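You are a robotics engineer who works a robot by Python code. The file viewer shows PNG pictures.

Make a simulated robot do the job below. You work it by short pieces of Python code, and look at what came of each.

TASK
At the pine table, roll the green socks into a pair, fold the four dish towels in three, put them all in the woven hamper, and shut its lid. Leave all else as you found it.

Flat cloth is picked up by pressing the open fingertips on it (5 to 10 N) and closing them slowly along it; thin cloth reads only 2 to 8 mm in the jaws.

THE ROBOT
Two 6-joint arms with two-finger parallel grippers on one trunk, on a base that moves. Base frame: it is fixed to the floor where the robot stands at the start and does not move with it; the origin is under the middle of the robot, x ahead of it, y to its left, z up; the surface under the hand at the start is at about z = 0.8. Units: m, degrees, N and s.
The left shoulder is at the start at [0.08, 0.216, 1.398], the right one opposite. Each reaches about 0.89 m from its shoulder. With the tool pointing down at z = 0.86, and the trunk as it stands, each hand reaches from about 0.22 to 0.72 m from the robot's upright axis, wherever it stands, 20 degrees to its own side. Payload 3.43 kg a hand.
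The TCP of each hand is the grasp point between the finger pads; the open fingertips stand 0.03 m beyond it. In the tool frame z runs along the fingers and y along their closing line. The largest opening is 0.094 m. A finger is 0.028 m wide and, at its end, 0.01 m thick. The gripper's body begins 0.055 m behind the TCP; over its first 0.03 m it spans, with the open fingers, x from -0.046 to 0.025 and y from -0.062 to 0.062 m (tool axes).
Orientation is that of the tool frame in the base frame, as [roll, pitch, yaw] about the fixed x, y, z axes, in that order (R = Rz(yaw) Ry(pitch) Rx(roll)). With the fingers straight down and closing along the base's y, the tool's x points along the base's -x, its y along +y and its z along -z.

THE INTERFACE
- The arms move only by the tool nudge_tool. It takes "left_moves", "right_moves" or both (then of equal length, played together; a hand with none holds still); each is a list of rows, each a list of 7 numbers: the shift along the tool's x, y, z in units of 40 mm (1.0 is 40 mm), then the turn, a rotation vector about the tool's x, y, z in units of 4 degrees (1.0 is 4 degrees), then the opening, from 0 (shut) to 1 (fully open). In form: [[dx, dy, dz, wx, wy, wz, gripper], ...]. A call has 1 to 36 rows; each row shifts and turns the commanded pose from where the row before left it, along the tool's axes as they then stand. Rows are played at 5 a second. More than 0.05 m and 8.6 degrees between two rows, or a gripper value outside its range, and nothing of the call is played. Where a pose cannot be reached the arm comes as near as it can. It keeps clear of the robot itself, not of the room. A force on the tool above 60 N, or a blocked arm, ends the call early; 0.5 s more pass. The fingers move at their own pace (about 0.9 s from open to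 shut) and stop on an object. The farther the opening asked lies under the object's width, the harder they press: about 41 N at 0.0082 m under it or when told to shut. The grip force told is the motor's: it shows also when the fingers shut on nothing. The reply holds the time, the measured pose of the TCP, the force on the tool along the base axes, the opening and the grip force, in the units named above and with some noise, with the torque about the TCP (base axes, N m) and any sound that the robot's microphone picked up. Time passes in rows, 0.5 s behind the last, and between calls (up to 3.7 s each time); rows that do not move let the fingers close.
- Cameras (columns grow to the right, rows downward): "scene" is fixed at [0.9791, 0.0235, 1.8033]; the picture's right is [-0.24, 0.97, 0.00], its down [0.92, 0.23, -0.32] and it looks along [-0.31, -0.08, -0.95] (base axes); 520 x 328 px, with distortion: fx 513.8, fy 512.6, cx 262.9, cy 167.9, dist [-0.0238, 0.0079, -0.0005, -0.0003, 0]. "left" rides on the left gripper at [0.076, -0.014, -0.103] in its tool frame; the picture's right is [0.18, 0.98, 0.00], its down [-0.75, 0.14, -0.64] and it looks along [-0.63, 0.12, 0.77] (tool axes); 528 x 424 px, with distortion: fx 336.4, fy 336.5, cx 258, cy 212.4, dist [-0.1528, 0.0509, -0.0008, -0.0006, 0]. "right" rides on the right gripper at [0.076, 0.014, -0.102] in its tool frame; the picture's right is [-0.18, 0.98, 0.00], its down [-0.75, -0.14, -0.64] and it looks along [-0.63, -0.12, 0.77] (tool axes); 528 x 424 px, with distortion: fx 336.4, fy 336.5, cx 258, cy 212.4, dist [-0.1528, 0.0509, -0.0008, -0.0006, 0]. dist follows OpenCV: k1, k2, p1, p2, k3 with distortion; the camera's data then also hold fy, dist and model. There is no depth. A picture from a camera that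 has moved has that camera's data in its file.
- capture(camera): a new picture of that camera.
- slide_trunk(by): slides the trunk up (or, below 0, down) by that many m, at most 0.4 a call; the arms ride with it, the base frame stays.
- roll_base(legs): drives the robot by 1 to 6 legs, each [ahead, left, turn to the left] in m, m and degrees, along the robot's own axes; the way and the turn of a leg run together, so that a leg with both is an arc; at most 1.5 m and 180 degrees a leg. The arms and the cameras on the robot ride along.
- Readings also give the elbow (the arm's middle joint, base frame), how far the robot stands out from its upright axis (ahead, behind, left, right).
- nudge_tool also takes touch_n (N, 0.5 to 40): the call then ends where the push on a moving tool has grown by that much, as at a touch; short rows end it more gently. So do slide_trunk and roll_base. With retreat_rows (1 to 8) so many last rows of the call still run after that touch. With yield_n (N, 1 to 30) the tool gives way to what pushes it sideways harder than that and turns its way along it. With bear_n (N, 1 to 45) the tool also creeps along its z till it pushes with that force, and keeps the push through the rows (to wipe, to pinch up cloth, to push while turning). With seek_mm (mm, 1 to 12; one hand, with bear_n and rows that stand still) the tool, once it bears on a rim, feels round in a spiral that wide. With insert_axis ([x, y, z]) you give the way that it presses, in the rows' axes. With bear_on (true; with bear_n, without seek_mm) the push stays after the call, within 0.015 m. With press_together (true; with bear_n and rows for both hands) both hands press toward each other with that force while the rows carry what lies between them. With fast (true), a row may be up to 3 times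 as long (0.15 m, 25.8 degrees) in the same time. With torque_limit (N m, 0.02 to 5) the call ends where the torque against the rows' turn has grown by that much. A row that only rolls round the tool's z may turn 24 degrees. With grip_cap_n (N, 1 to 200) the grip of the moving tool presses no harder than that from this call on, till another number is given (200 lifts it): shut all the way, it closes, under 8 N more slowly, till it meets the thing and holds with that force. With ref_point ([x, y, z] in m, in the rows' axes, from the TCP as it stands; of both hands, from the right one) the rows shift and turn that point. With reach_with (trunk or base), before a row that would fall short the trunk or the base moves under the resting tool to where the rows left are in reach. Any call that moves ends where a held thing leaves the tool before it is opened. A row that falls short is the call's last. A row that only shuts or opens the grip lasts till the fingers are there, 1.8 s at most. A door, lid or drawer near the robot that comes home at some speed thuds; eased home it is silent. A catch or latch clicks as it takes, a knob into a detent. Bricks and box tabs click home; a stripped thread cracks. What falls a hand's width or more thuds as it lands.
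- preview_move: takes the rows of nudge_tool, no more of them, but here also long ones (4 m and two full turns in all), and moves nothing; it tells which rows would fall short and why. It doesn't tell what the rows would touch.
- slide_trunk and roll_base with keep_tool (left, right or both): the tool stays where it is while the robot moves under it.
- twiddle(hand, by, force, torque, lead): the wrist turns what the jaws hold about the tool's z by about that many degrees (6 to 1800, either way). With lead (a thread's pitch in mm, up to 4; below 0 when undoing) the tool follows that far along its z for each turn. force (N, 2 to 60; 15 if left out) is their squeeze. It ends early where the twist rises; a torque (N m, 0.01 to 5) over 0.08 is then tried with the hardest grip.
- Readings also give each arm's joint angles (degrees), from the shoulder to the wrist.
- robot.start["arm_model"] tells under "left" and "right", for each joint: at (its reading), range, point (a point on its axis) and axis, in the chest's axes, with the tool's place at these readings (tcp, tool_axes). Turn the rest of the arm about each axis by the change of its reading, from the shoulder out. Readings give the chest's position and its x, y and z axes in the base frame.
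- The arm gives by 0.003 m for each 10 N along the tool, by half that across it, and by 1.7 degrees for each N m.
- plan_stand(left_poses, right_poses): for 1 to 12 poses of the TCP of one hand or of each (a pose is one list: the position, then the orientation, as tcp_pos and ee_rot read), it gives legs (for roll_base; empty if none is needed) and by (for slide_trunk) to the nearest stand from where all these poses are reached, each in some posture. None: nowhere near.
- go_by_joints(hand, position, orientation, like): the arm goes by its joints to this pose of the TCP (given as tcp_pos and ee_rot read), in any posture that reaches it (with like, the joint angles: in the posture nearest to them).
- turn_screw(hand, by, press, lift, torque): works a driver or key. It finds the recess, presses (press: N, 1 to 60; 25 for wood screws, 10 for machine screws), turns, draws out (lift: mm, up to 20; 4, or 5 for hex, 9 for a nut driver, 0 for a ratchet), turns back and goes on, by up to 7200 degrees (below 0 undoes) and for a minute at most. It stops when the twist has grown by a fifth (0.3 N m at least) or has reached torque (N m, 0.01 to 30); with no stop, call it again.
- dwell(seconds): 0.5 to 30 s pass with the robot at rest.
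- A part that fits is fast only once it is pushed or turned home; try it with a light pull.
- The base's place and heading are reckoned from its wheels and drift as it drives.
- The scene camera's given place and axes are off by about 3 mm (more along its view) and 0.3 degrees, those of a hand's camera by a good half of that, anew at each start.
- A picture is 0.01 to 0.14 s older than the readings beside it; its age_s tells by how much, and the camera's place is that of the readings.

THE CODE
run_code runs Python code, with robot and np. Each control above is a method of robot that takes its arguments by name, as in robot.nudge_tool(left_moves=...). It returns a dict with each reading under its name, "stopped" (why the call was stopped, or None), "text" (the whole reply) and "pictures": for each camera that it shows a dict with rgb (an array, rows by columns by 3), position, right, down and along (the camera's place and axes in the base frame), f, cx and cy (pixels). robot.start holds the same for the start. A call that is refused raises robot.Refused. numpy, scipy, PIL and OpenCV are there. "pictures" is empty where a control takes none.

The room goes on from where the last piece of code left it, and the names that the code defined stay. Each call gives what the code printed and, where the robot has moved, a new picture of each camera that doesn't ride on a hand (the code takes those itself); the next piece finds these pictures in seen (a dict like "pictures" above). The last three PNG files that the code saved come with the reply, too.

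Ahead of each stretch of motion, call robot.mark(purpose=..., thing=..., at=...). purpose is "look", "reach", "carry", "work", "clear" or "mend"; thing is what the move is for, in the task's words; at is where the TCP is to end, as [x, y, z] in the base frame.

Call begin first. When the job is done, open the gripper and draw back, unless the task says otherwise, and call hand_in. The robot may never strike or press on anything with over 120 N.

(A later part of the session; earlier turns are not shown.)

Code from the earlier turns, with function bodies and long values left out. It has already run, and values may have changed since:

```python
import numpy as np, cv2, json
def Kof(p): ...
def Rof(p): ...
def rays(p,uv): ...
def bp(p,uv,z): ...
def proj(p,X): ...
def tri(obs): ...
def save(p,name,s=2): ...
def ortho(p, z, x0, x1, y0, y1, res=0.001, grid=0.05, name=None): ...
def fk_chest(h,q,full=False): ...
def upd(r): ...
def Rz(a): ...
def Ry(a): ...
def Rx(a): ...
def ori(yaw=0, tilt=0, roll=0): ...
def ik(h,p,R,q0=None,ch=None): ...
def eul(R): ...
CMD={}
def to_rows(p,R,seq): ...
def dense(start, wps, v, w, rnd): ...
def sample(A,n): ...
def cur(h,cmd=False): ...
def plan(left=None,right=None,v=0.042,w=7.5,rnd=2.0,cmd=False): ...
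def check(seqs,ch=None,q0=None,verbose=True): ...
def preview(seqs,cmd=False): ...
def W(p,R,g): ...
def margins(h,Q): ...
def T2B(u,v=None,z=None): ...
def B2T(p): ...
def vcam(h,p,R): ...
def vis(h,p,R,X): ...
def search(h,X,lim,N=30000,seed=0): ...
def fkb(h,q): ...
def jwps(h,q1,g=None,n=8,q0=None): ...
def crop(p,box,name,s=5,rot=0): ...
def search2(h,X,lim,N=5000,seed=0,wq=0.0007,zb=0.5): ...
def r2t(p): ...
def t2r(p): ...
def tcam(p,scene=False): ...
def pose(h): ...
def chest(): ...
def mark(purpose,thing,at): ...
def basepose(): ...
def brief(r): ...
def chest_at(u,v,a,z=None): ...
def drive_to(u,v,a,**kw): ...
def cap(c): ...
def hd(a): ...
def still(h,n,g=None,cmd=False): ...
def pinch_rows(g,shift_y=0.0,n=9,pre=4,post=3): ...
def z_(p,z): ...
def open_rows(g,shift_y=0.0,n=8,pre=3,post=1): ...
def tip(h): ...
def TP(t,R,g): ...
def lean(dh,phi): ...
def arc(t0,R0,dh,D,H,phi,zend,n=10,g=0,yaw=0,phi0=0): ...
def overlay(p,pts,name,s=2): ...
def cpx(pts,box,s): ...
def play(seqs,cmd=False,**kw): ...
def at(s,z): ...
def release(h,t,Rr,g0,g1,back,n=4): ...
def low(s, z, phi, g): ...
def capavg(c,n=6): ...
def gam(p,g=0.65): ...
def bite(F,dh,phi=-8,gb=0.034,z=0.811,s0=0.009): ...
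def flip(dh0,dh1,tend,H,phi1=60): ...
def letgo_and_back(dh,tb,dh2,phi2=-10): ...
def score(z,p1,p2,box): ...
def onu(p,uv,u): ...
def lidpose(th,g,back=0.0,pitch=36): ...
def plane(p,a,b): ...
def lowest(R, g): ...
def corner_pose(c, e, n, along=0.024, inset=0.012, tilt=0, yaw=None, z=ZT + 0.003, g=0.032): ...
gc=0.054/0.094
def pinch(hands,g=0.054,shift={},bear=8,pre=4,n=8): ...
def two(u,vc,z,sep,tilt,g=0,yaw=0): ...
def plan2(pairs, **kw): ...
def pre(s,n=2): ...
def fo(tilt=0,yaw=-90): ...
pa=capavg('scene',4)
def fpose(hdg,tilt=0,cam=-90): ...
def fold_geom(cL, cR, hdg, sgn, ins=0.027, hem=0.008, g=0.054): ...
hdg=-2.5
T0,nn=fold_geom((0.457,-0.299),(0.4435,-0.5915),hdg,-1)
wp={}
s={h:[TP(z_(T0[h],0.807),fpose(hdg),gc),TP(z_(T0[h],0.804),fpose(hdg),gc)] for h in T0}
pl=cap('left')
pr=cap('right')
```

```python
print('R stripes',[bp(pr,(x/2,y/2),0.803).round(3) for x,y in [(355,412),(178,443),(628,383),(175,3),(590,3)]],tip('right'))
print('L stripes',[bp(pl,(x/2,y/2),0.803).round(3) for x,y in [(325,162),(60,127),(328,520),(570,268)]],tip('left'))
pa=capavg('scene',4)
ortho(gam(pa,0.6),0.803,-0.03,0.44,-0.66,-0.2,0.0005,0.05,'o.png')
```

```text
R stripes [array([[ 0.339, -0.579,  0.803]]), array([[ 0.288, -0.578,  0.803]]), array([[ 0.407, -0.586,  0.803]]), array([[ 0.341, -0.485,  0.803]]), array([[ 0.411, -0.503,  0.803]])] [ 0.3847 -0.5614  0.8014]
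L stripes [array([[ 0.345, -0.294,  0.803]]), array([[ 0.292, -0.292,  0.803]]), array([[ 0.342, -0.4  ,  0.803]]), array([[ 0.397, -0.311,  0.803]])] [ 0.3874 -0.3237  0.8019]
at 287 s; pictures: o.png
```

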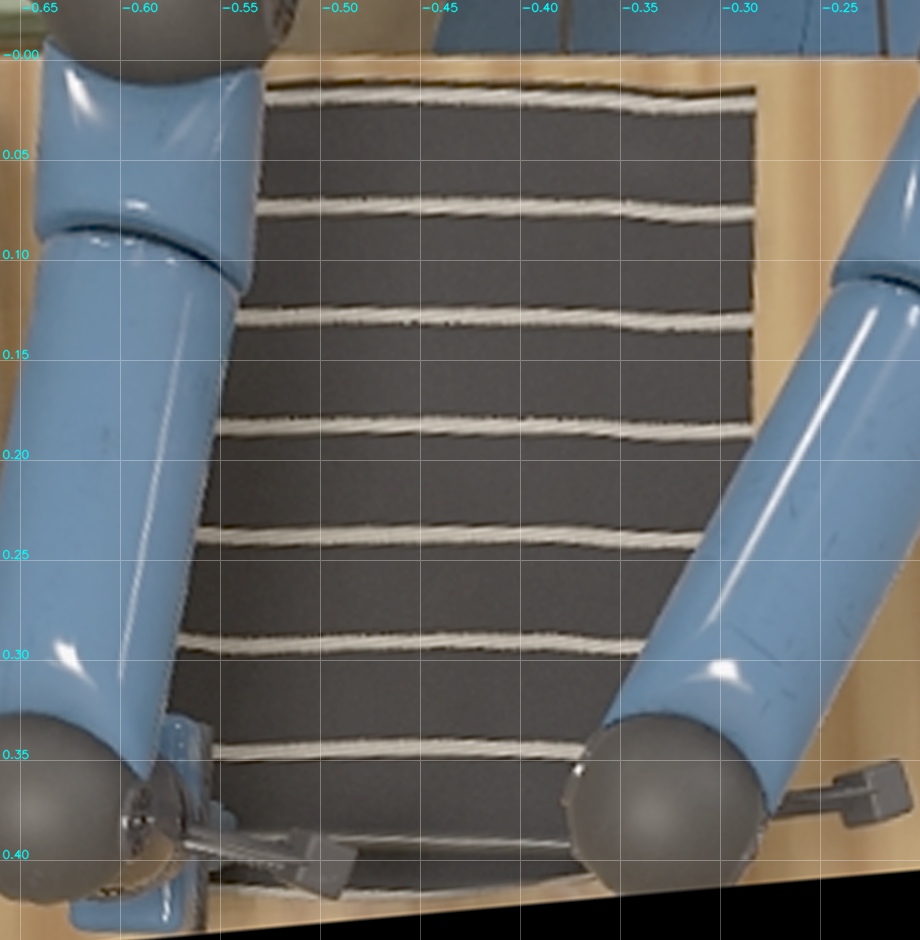

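```python
def fold_arc(t0,t1,hdg,tl0,tl1,zend=0.816,hk=0.85):
    t0=np.array(t0); t1=np.array(t1); d=np.linalg.norm((t1-t0)[:2]); out=[]
    for a,k in ((35,0.25),(70,0.5),(105,0.75),(140,0.93),(180,1.0)):
        f=(1-np.cos(np.radians(a)))/2
        z=0.803+(zend-0.803)*a/180+hk*d/2*np.sin(np.radians(a))
        out.append(TP(z_(t0+f*(t1-t0),z),fpose(hdg,tl0+(tl1-tl0)*k),0))
    return out
T1={'left':np.array([0.237,-0.320,0.816]),'right':np.array([0.227,-0.5575,0.816])}
mark('work','black dish towel',T1['right']+[-0.02,0,0.02])
wp={h:fold_arc(tip(h),T1[h],-2,0,45) for h in T1}
s=pre(plan2(list(zip(wp['left'],wp['right'])),v=0.018,w=5,rnd=1.5),1); check(s)
r=play(s)
ps=cap('scene'); pl=cap('left'); pr=cap('right'); save(gam(ps,0.7),'s.png',2); save(gam(pl,0.7),'l.png',2); save(gam(pr,0.7),'r.png',2)
```

```text
left 17 rows; worst err 0.0000 at 4 qmin [ -41.    1.    0.   50.  -33. -102.  -65.] qmax [-18.  47.   0. 113.   0. -81. -45.] end [-41.   1.   0. 111. -33. -81. -45.]
right 17 rows; worst err 0.0000 at 5 qmin [  -1.   -7.    0.   46.    0. -101.   75.] qmax [  7.  49.   0. 121.  11. -69.  83.] end [  7.  -7.   0. 120.  11. -69.  75.]
t 290.6 stopped: None
  left [ 0.215  -0.319   0.8331] z [ 0.7  -0.02 -0.71] y [ 0.71 -0.03  0.7 ] F [ 2.  -1.9  0.9] gap 0.0035 gf 41.2 q [-41, 1, 0, 111, -33, -80, -45]
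  right [ 0.2038 -0.5566  0.8323] z [ 0.7  -0.02 -0.71] y [ 0.71 -0.03  0.7 ] F [ 0.9 -0.1 -1.4] gap 0.0029 gf 4.4 q [7, -8, 0, 120, 11, -69, 75]
  base [-0.265 -0.238 -9.7  ] chest z 1.2578
at 291 s; pictures: scene, s.png, l.png, r.png
```

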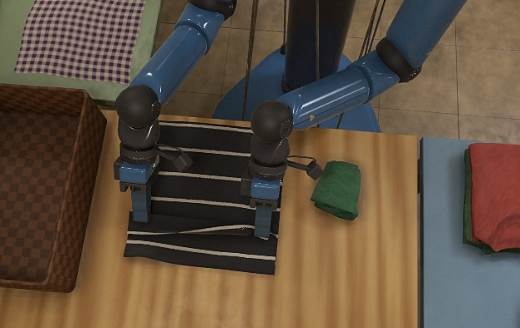

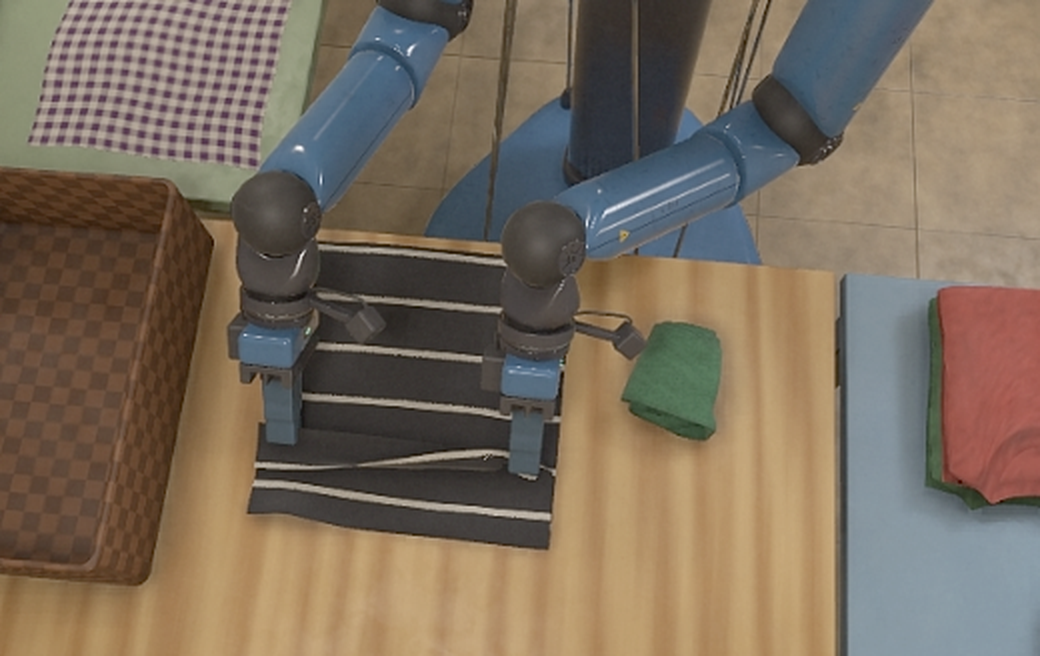

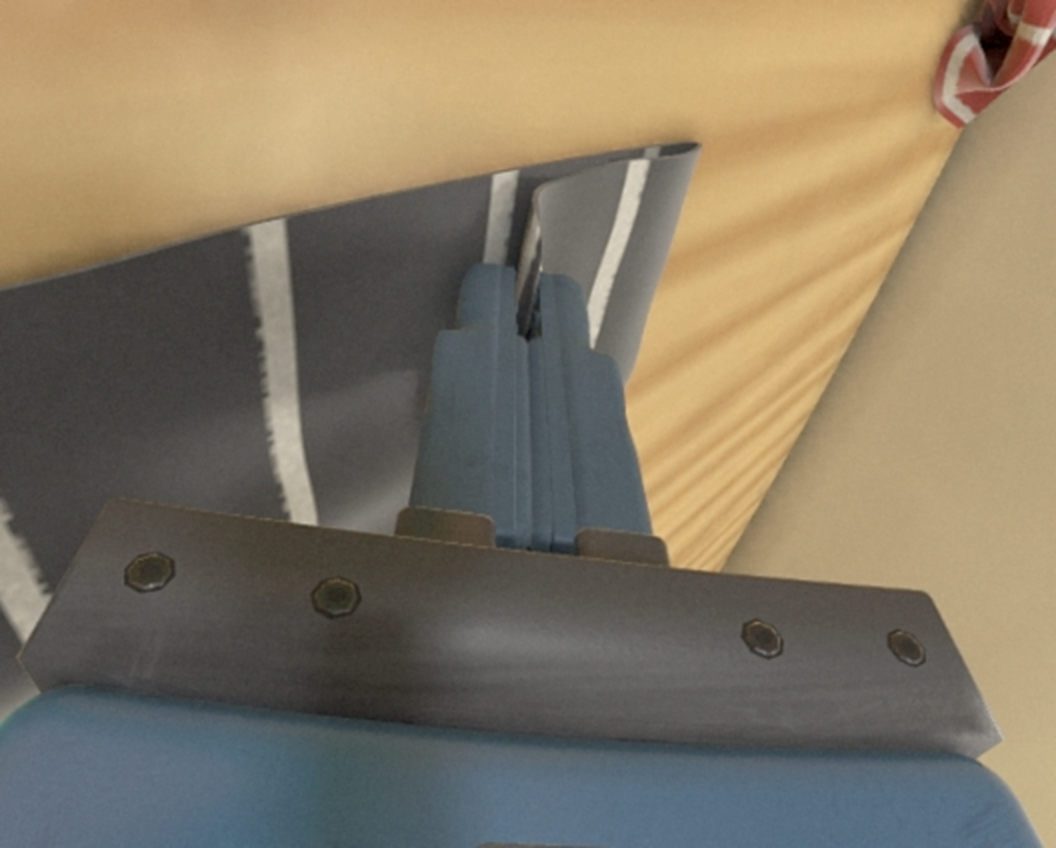

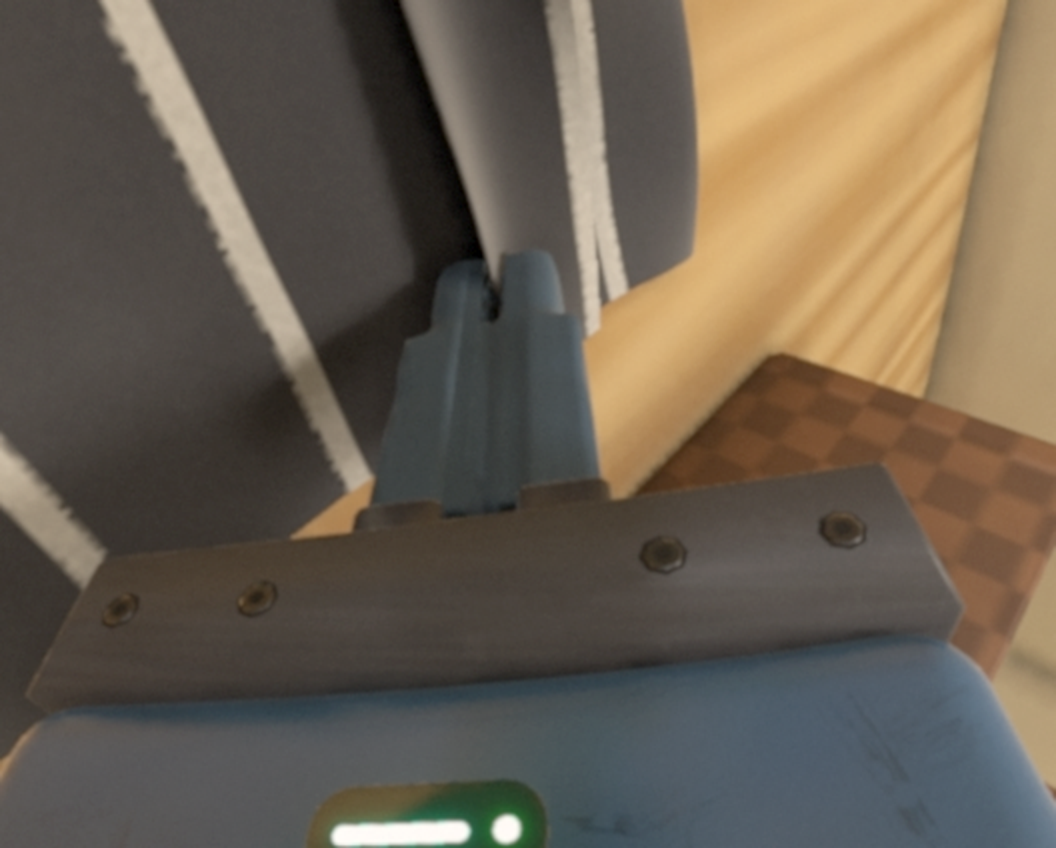

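```python
ortho(gam(ps,0.6),0.806,-0.03,0.40,-0.66,-0.2,0.0005,0.05,'o.png')
def rel_way(h,g1,n,back=0.075,rise=0.012,g0=None):
    t=tip(h); Rr=pose(h)[1]; y=Rr[:,1]*np.sign(Rr[2,1]); g0=0.003
    t1=t+y*(g1-g0)/2+[0,0,0.002]
    return [TP(t+y*(g1-g0)/4+[0,0,0.001],Rr,g1/2/0.094),TP(t1,Rr,g1/0.094),TP(t1,Rr,g1/0.094),TP(t1,Rr,g1/0.094)]+[TP(t1+n*back*k+[0,0,rise*k],Rr,g1/0.094) for k in (0.12,0.3,0.52,0.76,1.0)]
mark('clear','black dish towel',[0.15,-0.556,0.865])
s={h:rel_way(h,0.05,-hd(-2)) for h in ('left','right')}; check(s)
r=play(s)
ps=cap('scene'); pl=cap('left'); pr=cap('right'); save(gam(pl,0.7),'l.png',2); save(gam(pr,0.7),'r.png',2)
ortho(gam(ps,0.6),0.806,-0.03,0.40,-0.66,-0.2,0.0005,0.05,'o.png')
```

```text
left 9 rows; worst err 0.0000 at 8 qmin [-49.  -3.   0. 111. -36. -90. -48.] qmax [-39.   4.   0. 121. -31. -81. -42.] end [-49.  -3.   0. 121. -36. -90. -42.]
right 9 rows; worst err 0.0000 at 8 qmin [  7. -15.   0. 120.  11. -74.  73.] qmax [ 11.  -4.   0. 132.  14. -70.  77.] end [ 11. -15.   0. 132.  14. -74.  73.]
t 293.1 stopped: None
  left [ 0.1564 -0.3161  0.864 ] z [ 0.7  -0.02 -0.71] y [ 0.71 -0.03  0.7 ] F [ 1.9 -2.4 -0.8] gap 0.0496 gf 0.1 q [-49, -3, 0, 121, -36, -90, -42]
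  right [ 0.145  -0.5536  0.863 ] z [ 0.7  -0.02 -0.71] y [ 0.71 -0.03  0.7 ] F [ 1.2  0.2 -0.6] gap 0.0499 gf 0.0 q [11, -15, 0, 132, 13, -74, 73]
  base [-0.265 -0.238 -9.7  ] chest z 1.2578
at 293 s; pictures: scene, l.png, r.png, o.png
```

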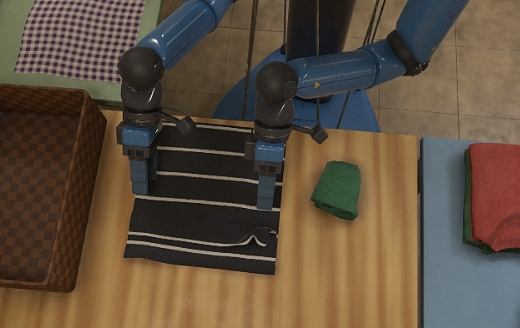

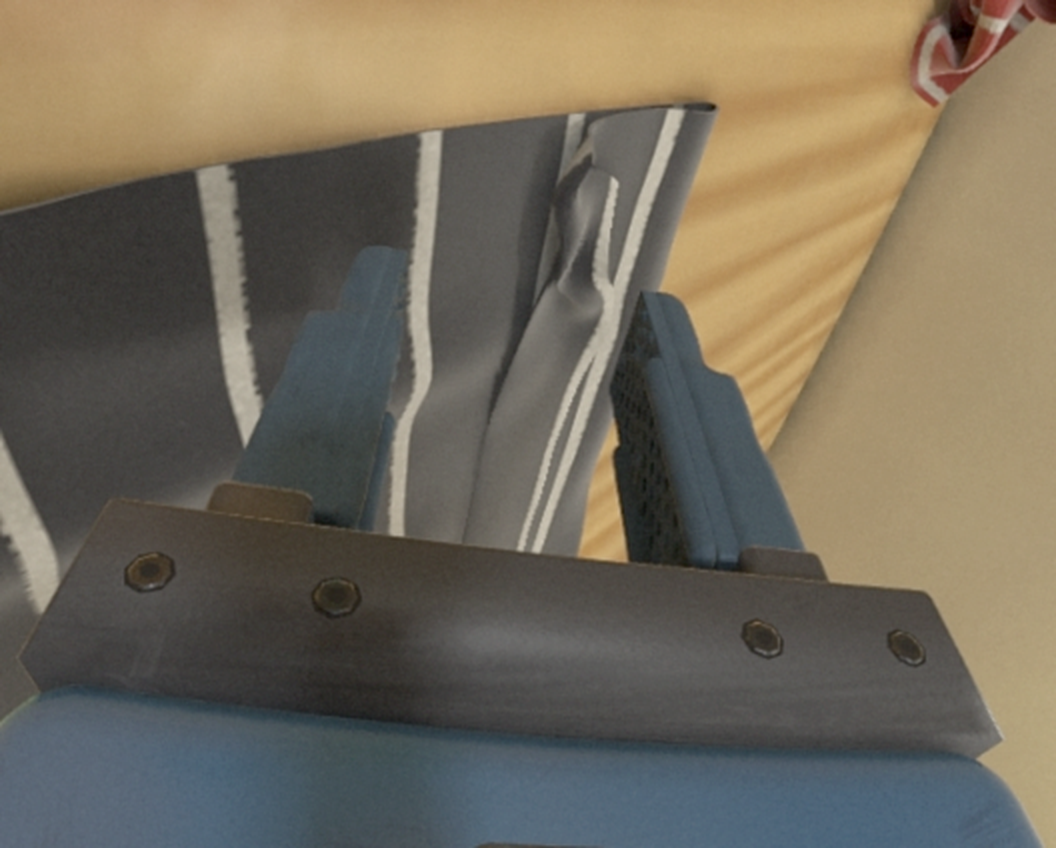

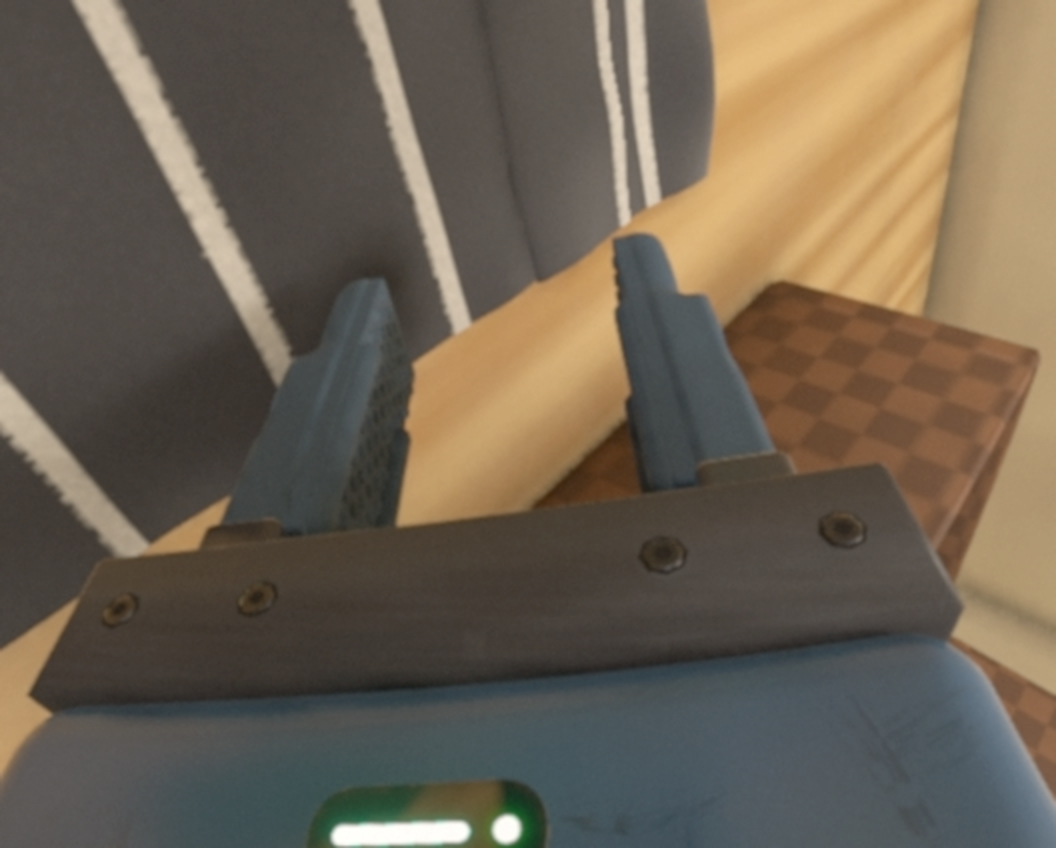

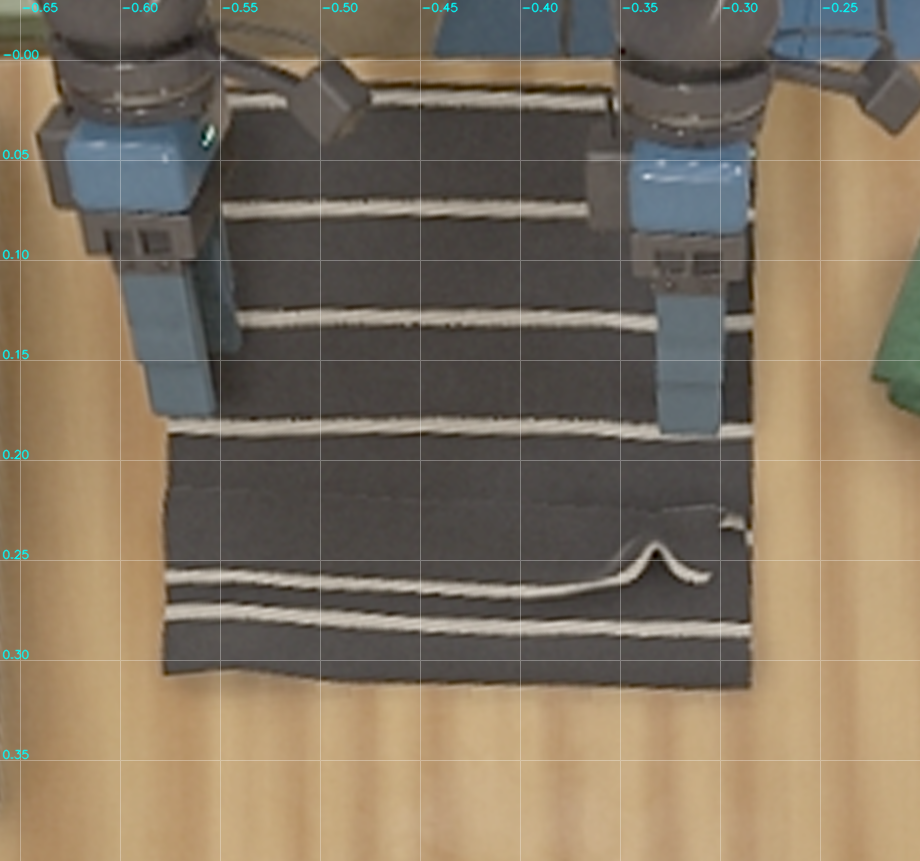

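```python
pa=capavg('scene',8); pl=capavg('left',6)
crop(gam(pa,0.5),(215,205,295,285),'s.png',11); crop(gam(pl,0.6),(230,35,375,200),'l.png',6)
print(tri([(pa,(253,235)),(pl,(280,143))]))
```

```text
(array([ 0.2387, -0.3377,  0.8099]), [0.006715348166884064, 0.006715348166884051])
at 293 s; pictures: s.png, l.png
```

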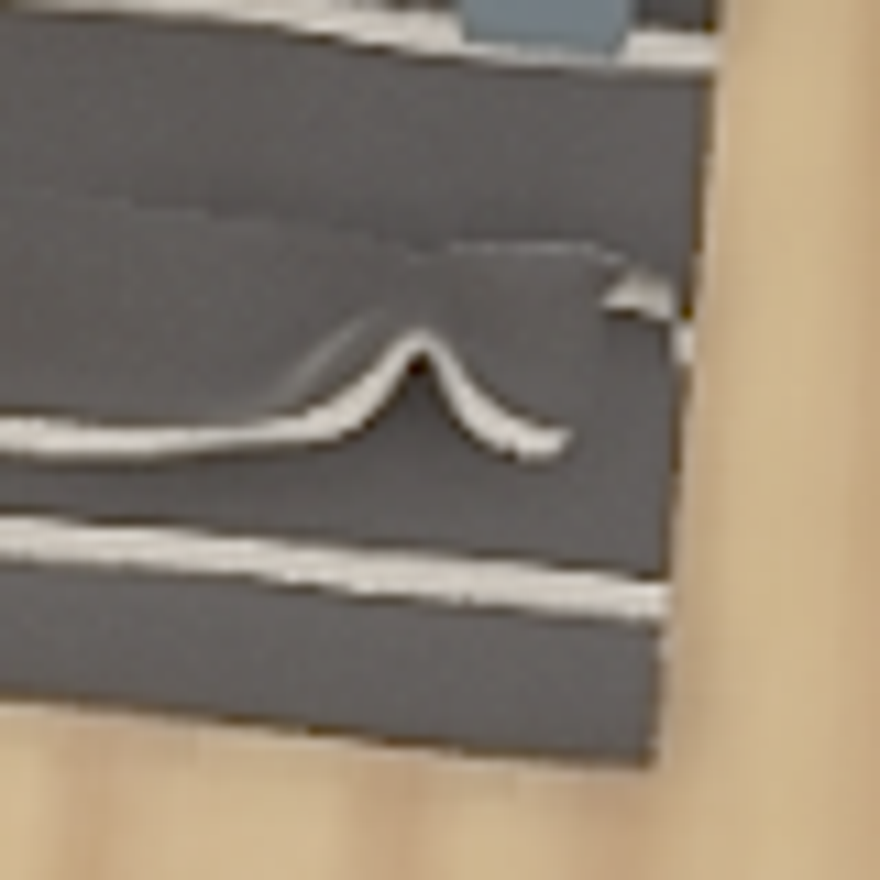

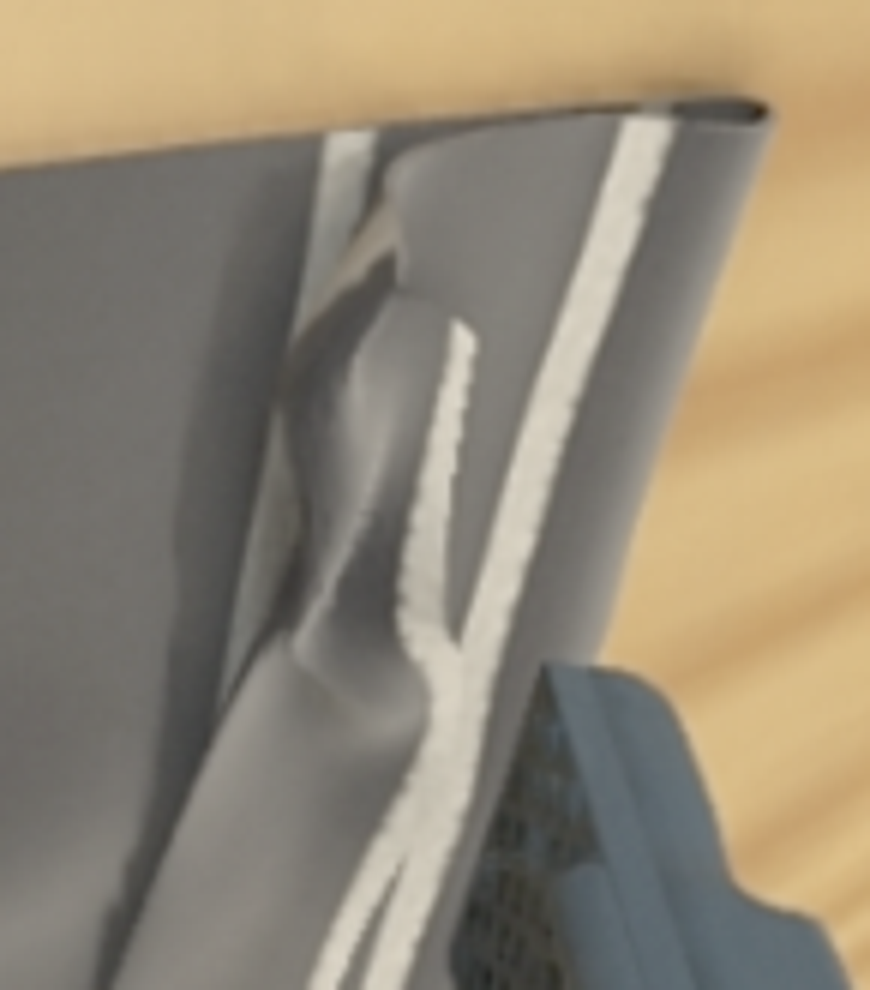

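```python
mark('mend','black dish towel',[0.195,-0.45,0.84])
r=upd(robot.slide_trunk(by=0.115)); CMD.clear()
R0=fpose(-2,0)
s=plan(left=[TP([0.28,-0.322,0.86],fpose(-2,8),0),TP([0.285,-0.324,0.8125],R0,0)],right=[TP([0.11,-0.555,0.90],fpose(-2,18),gc)],v=0.035,rnd=1.5); check(s)
r=play(s)
pl=cap('left'); save(gam(pl,0.7),'l.png',2)
```

```text
left 8 rows; worst err 0.0000 at 6 qmin [-47.  -1.   0.  65. -33. -97. -59.] qmax [-23.  28.   0. 119.   0. -90. -44.] end [-23.  28.   0.  65.   0. -93. -59.]
right 8 rows; worst err 0.0000 at 1 qmin [   9.  -15.    0.  127.    5. -100.   73.] qmax [ 11.  -9.   0. 132.  13. -75.  75.] end [   9.   -9.    0.  127.    5. -100.   75.]
t 297.1 stopped: None
  left [ 0.2849 -0.323   0.8432] z [ 0. -0. -1.] y [ 1.   -0.03  0.  ] F [0.3 0.2 1.1] gap 0.0 gf 31.5 q [-23, 28, 0, 66, 0, -93, -59]
  right [ 0.1012 -0.5551  0.9298] z [ 0.31 -0.01 -0.95] y [ 0.95 -0.03  0.31] F [ 1.3 -1.2  0. ] gap 0.0531 gf 0.1 q [9, -9, 0, 127, 5, -100, 75]
  base [-0.265 -0.238 -9.7  ] chest z 1.3728
at 297 s; pictures: scene, l.png
```

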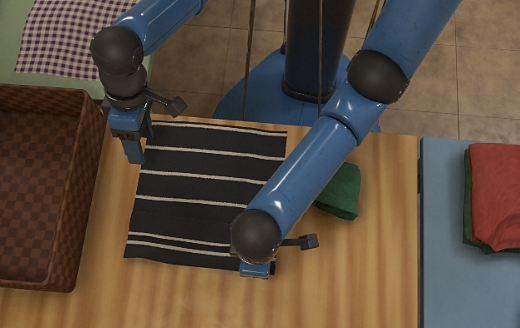

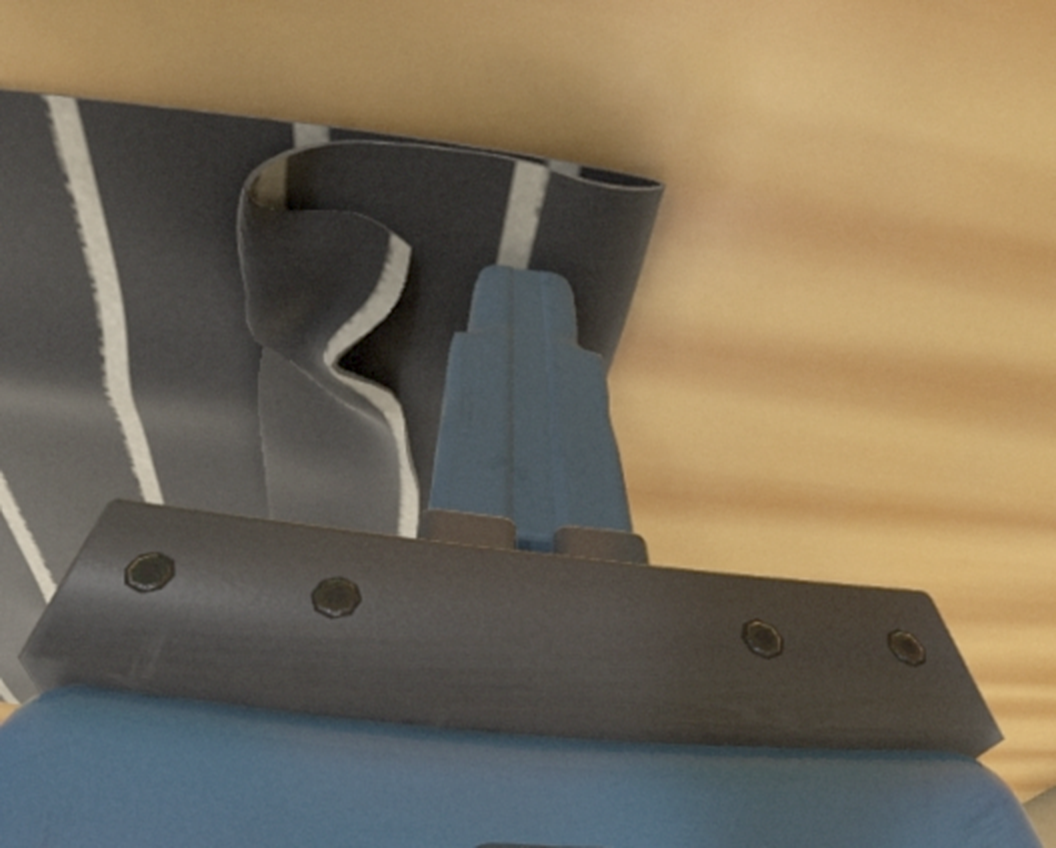

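```python
s=plan(left=[TP([0.27,-0.324,0.809],R0,0),TP([0.21,-0.326,0.809],R0,0),TP([0.19,-0.335,0.810],R0,0)],v=0.012,rnd=1.5)
r=play(s)
ps=cap('scene'); pl=cap('left'); save(gam(pl,0.7),'l.png',2); ortho(gam(ps,0.6),0.806,-0.03,0.40,-0.66,-0.2,0.0005,0.05,'o.png')
```

```text
t 299.4 stopped: None
  left [ 0.1897 -0.3353  0.8398] z [ 0. -0. -1.] y [ 1.   -0.03  0.  ] F [ 2.6 -1.4 -1. ] gap 0.0 gf 32.2 q [-31, 15, 0, 84, 0, -99, -51]
  right [ 0.1011 -0.5551  0.9298] z [ 0.31 -0.01 -0.95] y [ 0.95 -0.03  0.31] F [ 1.4 -1.2  0. ] gap 0.0531 gf 0.1 q [9, -9, 0, 127, 5, -100, 75]
  base [-0.265 -0.238 -9.7  ] chest z 1.3728
at 300 s; pictures: scene, l.png, o.png
```

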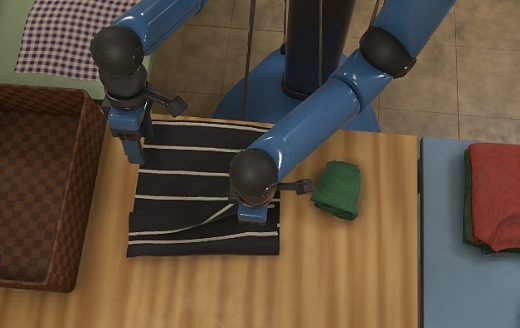

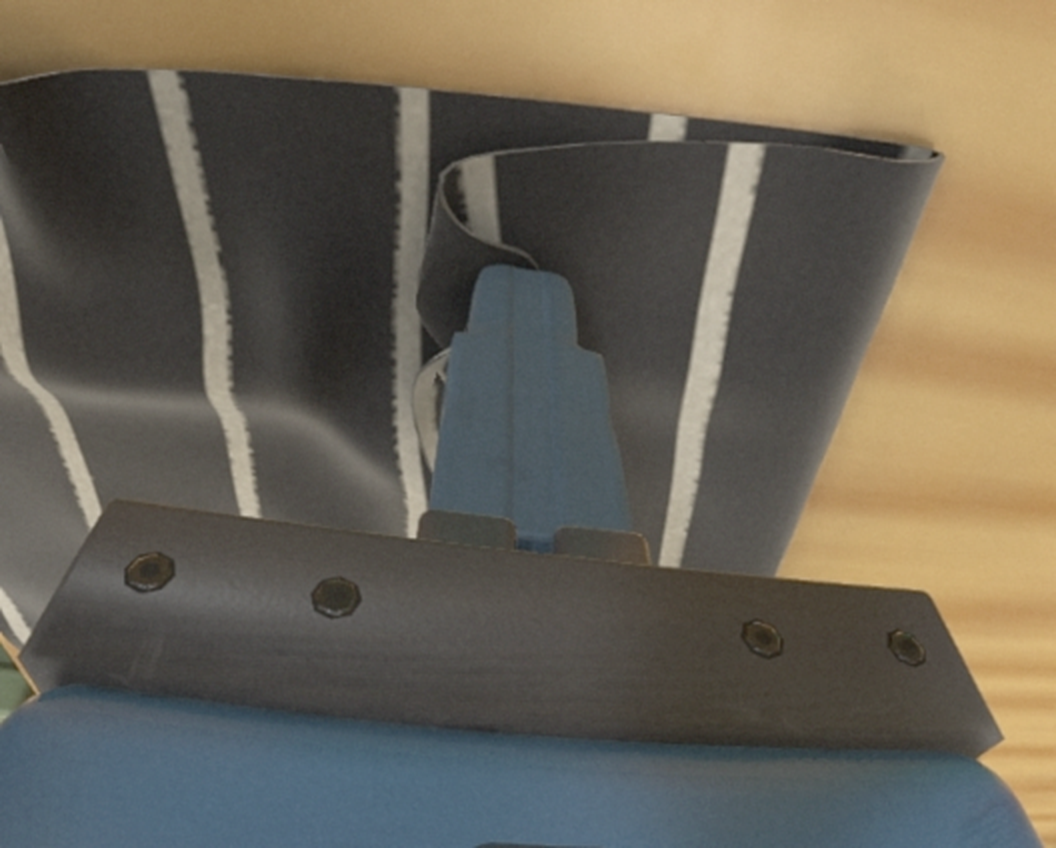

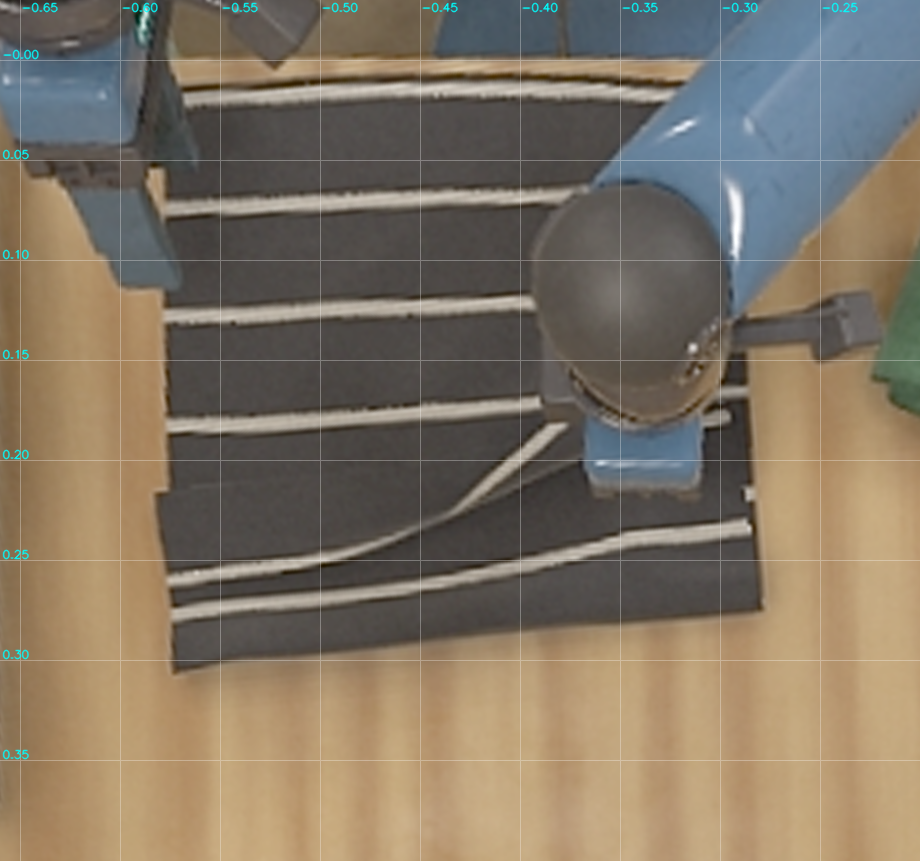

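```python
T0,nn=fold_geom((0.016,-0.287),(0.016,-0.578),0,+1)
mark('mend','black dish towel',T0['right']+[0,0,0.03])
s=plan(left=[TP([0.195,-0.333,0.85],fpose(-1,2),0.1),TP([0.10,-0.32,0.852],fpose(0,4),gc),TP(z_(T0['left'],0.822),fpose(0),gc)],right=[TP(z_(T0['right'],0.822),fpose(0),gc)],v=0.03,rnd=1.5); check(s)
r=play(s)
pl=cap('left'); pr=cap('right'); save(gam(pl,0.7),'l.png',2); save(gam(pr,0.7),'r.png',2)
```

```text
left 8 rows; worst err 0.0000 at 2 qmin [ -44.   -2.    0.   85.   -3. -107.  -51.] qmax [ -31.   15.    0.  107.    0. -100.  -36.] end [ -44.   -2.    0.  107.    0. -105.  -36.]
right 8 rows; worst err 0.0000 at 3 qmin [   8.  -10.    0.  115.   -0. -105.   73.] qmax [   9.   -9.    0.  127.    5. -100.   75.] end [   8.  -10.    0.  115.   -0. -105.   73.]
t 301.7 stopped: None
  left [ 0.0508 -0.314   0.8527] z [-0.  0. -1.] y [ 1.  0. -0.] F [ 1.6 -2.  -1.1] gap 0.0539 gf 0.1 q [-44, -2, 0, 107, 0, -105, -36]
  right [ 0.0503 -0.552   0.8515] z [-0.   -0.01 -1.  ] y [ 1.  0. -0.] F [ 0.6 -2.   1.1] gap 0.0531 gf 0.0 q [8, -10, 0, 115, 0, -105, 72]
  base [-0.265 -0.238 -9.7  ] chest z 1.3728
at 302 s; pictures: scene, l.png, r.png
```

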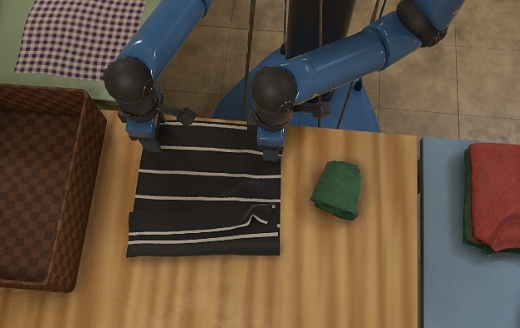

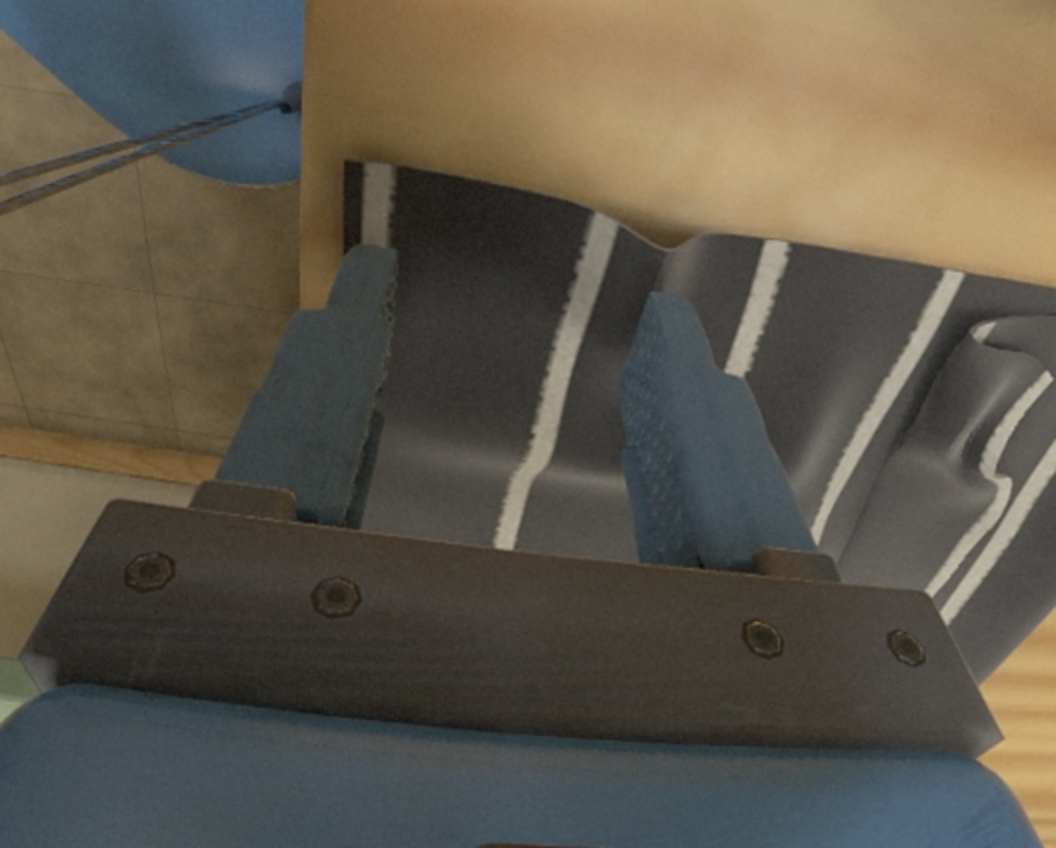

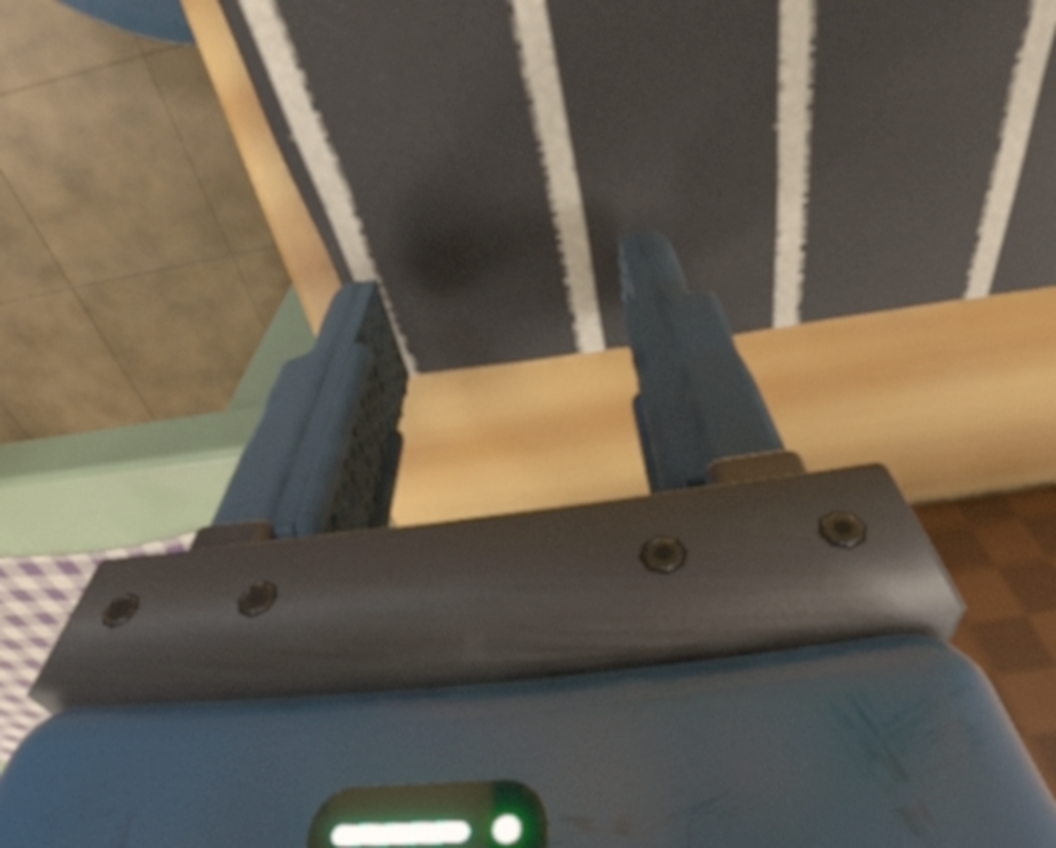

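```python
print('L corner',bp(pl,(345/2,160/2),0.803),bp(pl,(345/2,250/2),0.803),'table edge',bp(pl,(305/2,100/2),0.8))
print('R corner stripe',bp(pr,(417/2,373/2),0.803),'hem',bp(pr,(340/2,280/2),0.803),bp(pr,(222/2,2/2),0.803),'edge',bp(pr,(590/2,352/2),0.803))
ch=chest_at(*basepose(),1.3728)
for zc in (1.3728,1.42,1.45):
  ch=chest_at(*basepose(),zc); print(zc)
  for u,z,tl in [(0.447,1.20,50),(0.447,1.20,40),(0.40,1.20,50),(0.30,1.04,30),(0.30,1.04,20),(0.447,0.89,25),(0.447,0.89,15),(0.36,0.81,0),(0.36,0.81,10)]:
    o=[]
    for h,v in (('left',-0.33),('right',-0.565)):
        p,Rr,g=TP([u,v,z],fpose(0,tl),0); q,e=ik(h,p,Rr,None,ch); o.append((float(round(e,3)),int(q[3]),int(q[5])))
    print('  ',u,z,tl,o)
```

```text
L corner [[ 0.007  -0.2929  0.803 ]] [[ 0.0079 -0.3156  0.803 ]] table edge [[-0.0032 -0.2817  0.8   ]]
R corner stripe [[ 0.018  -0.5771  0.803 ]] hem [[ 0.0066 -0.5456  0.803 ]] [[ 0.0034 -0.4799  0.803 ]] edge [[ 0.0657 -0.5787  0.803 ]]
1.3728
   0.447 1.2 50 [(0.0, 96, -94), (0.0, 98, -91)]
   0.447 1.2 40 [(0.0, 90, -103), (0.0, 91, -100)]
   0.4 1.2 50 [(0.0, 105, -100), (0.0, 109, -97)]
   0.3 1.04 30 [(0.0, 108, -107), (0.0, 113, -105)]
   0.3 1.04 20 [(0.002, 102, -114), (0.0, 106, -114)]
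   0.447 0.89 25 [(0.0, 55, -73), (0.0, 54, -69)]
   0.447 0.89 15 [(0.0, 41, -76), (0.0, 37, -72)]
   0.36 0.81 0 [(0.0, 33, -78), (0.0, 29, -76)]
   0.36 0.81 10 [(0.0, 51, -78), (0.0, 52, -77)]
1.42
   0.447 1.2 50 [(0.0, 95, -89), (0.0, 97, -85)]
   0.447 1.2 40 [(0.0, 90, -98), (0.0, 91, -95)]
   0.4 1.2 50 [(0.0, 104, -94), (0.0, 108, -90)]
   0.3 1.04 30 [(0.0, 104, -100), (0.0, 109, -97)]
   0.3 1.04 20 [(0.0, 99, -108), (0.0, 103, -106)]
   0.447 0.89 25 [(0.0, 44, -63), (0.0, 42, -59)]
   0.447 0.89 15 [(0.0, 22, -62), (0.003, 12, -55)]
   0.36 0.81 0 [(0.01, 12, -61), (0.012, 12, -61)]
   0.36 0.81 10 [(0.0, 36, -66), (0.0, 36, -65)]
1.45
   0.447 1.2 50 [(0.0, 94, -85), (0.0, 96, -81)]
   0.447 1.2 40 [(0.0, 89, -95), (0.0, 90, -91)]
   0.4 1.2 50 [(0.0, 103, -90), (0.0, 107, -86)]
   0.3 1.04 30 [(0.0, 101, -96), (0.0, 106, -92)]
   0.3 1.04 20 [(0.0, 96, -104), (0.0, 100, -102)]
   0.447 0.89 25 [(0.0, 33, -55), (0.0, 30, -51)]
   0.447 0.89 15 [(0.009, 12, -53), (0.014, 12, -50)]
   0.36 0.81 0 [(0.023, 12, -57), (0.025, 12, -56)]
   0.36 0.81 10 [(0.002, 12, -51), (0.002, 12, -49)]
at 302 s; pictures: none, as the robot has not moved
```

```python
T0,nn=fold_geom((0.007,-0.293),(0.008,-0.577),0,+1,ins=0.026)
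s={h:[TP(z_((T0[h]+tip(h))/2,0.815),fpose(0),gc),TP(z_(T0[h],0.808),fpose(0),gc),TP(z_(T0[h],0.804),fpose(0),gc)] for h in T0}
r=play(s,quiet=True)
r=pinch(['left','right'],shift={'left':0.025,'right':0.025},bear=7,pre=3)
pl=cap('left'); pr=cap('right'); save(gam(pl,0.7),'l.png',2); save(gam(pr,0.7),'r.png',2)
```

```text
t 305.7 stopped: None
  left [ 0.0665 -0.3192  0.832 ] z [-0.  0. -1.] y [ 1.  0. -0.] F [-3.  -0.5  6.7] gap 0.0023 gf 41.2 q [-42, 0, 0, 101, 0, -102, -38]
  right [ 0.0675 -0.5503  0.8315] z [-0. -0. -1.] y [ 1. -0.  0.] F [-3.5 -1.8  6.7] gap 0.0041 gf 4.9 q [7, -8, 0, 110, 0, -102, 74]
  base [-0.265 -0.238 -9.7  ] chest z 1.3728
at 306 s; pictures: scene, l.png, r.png
```

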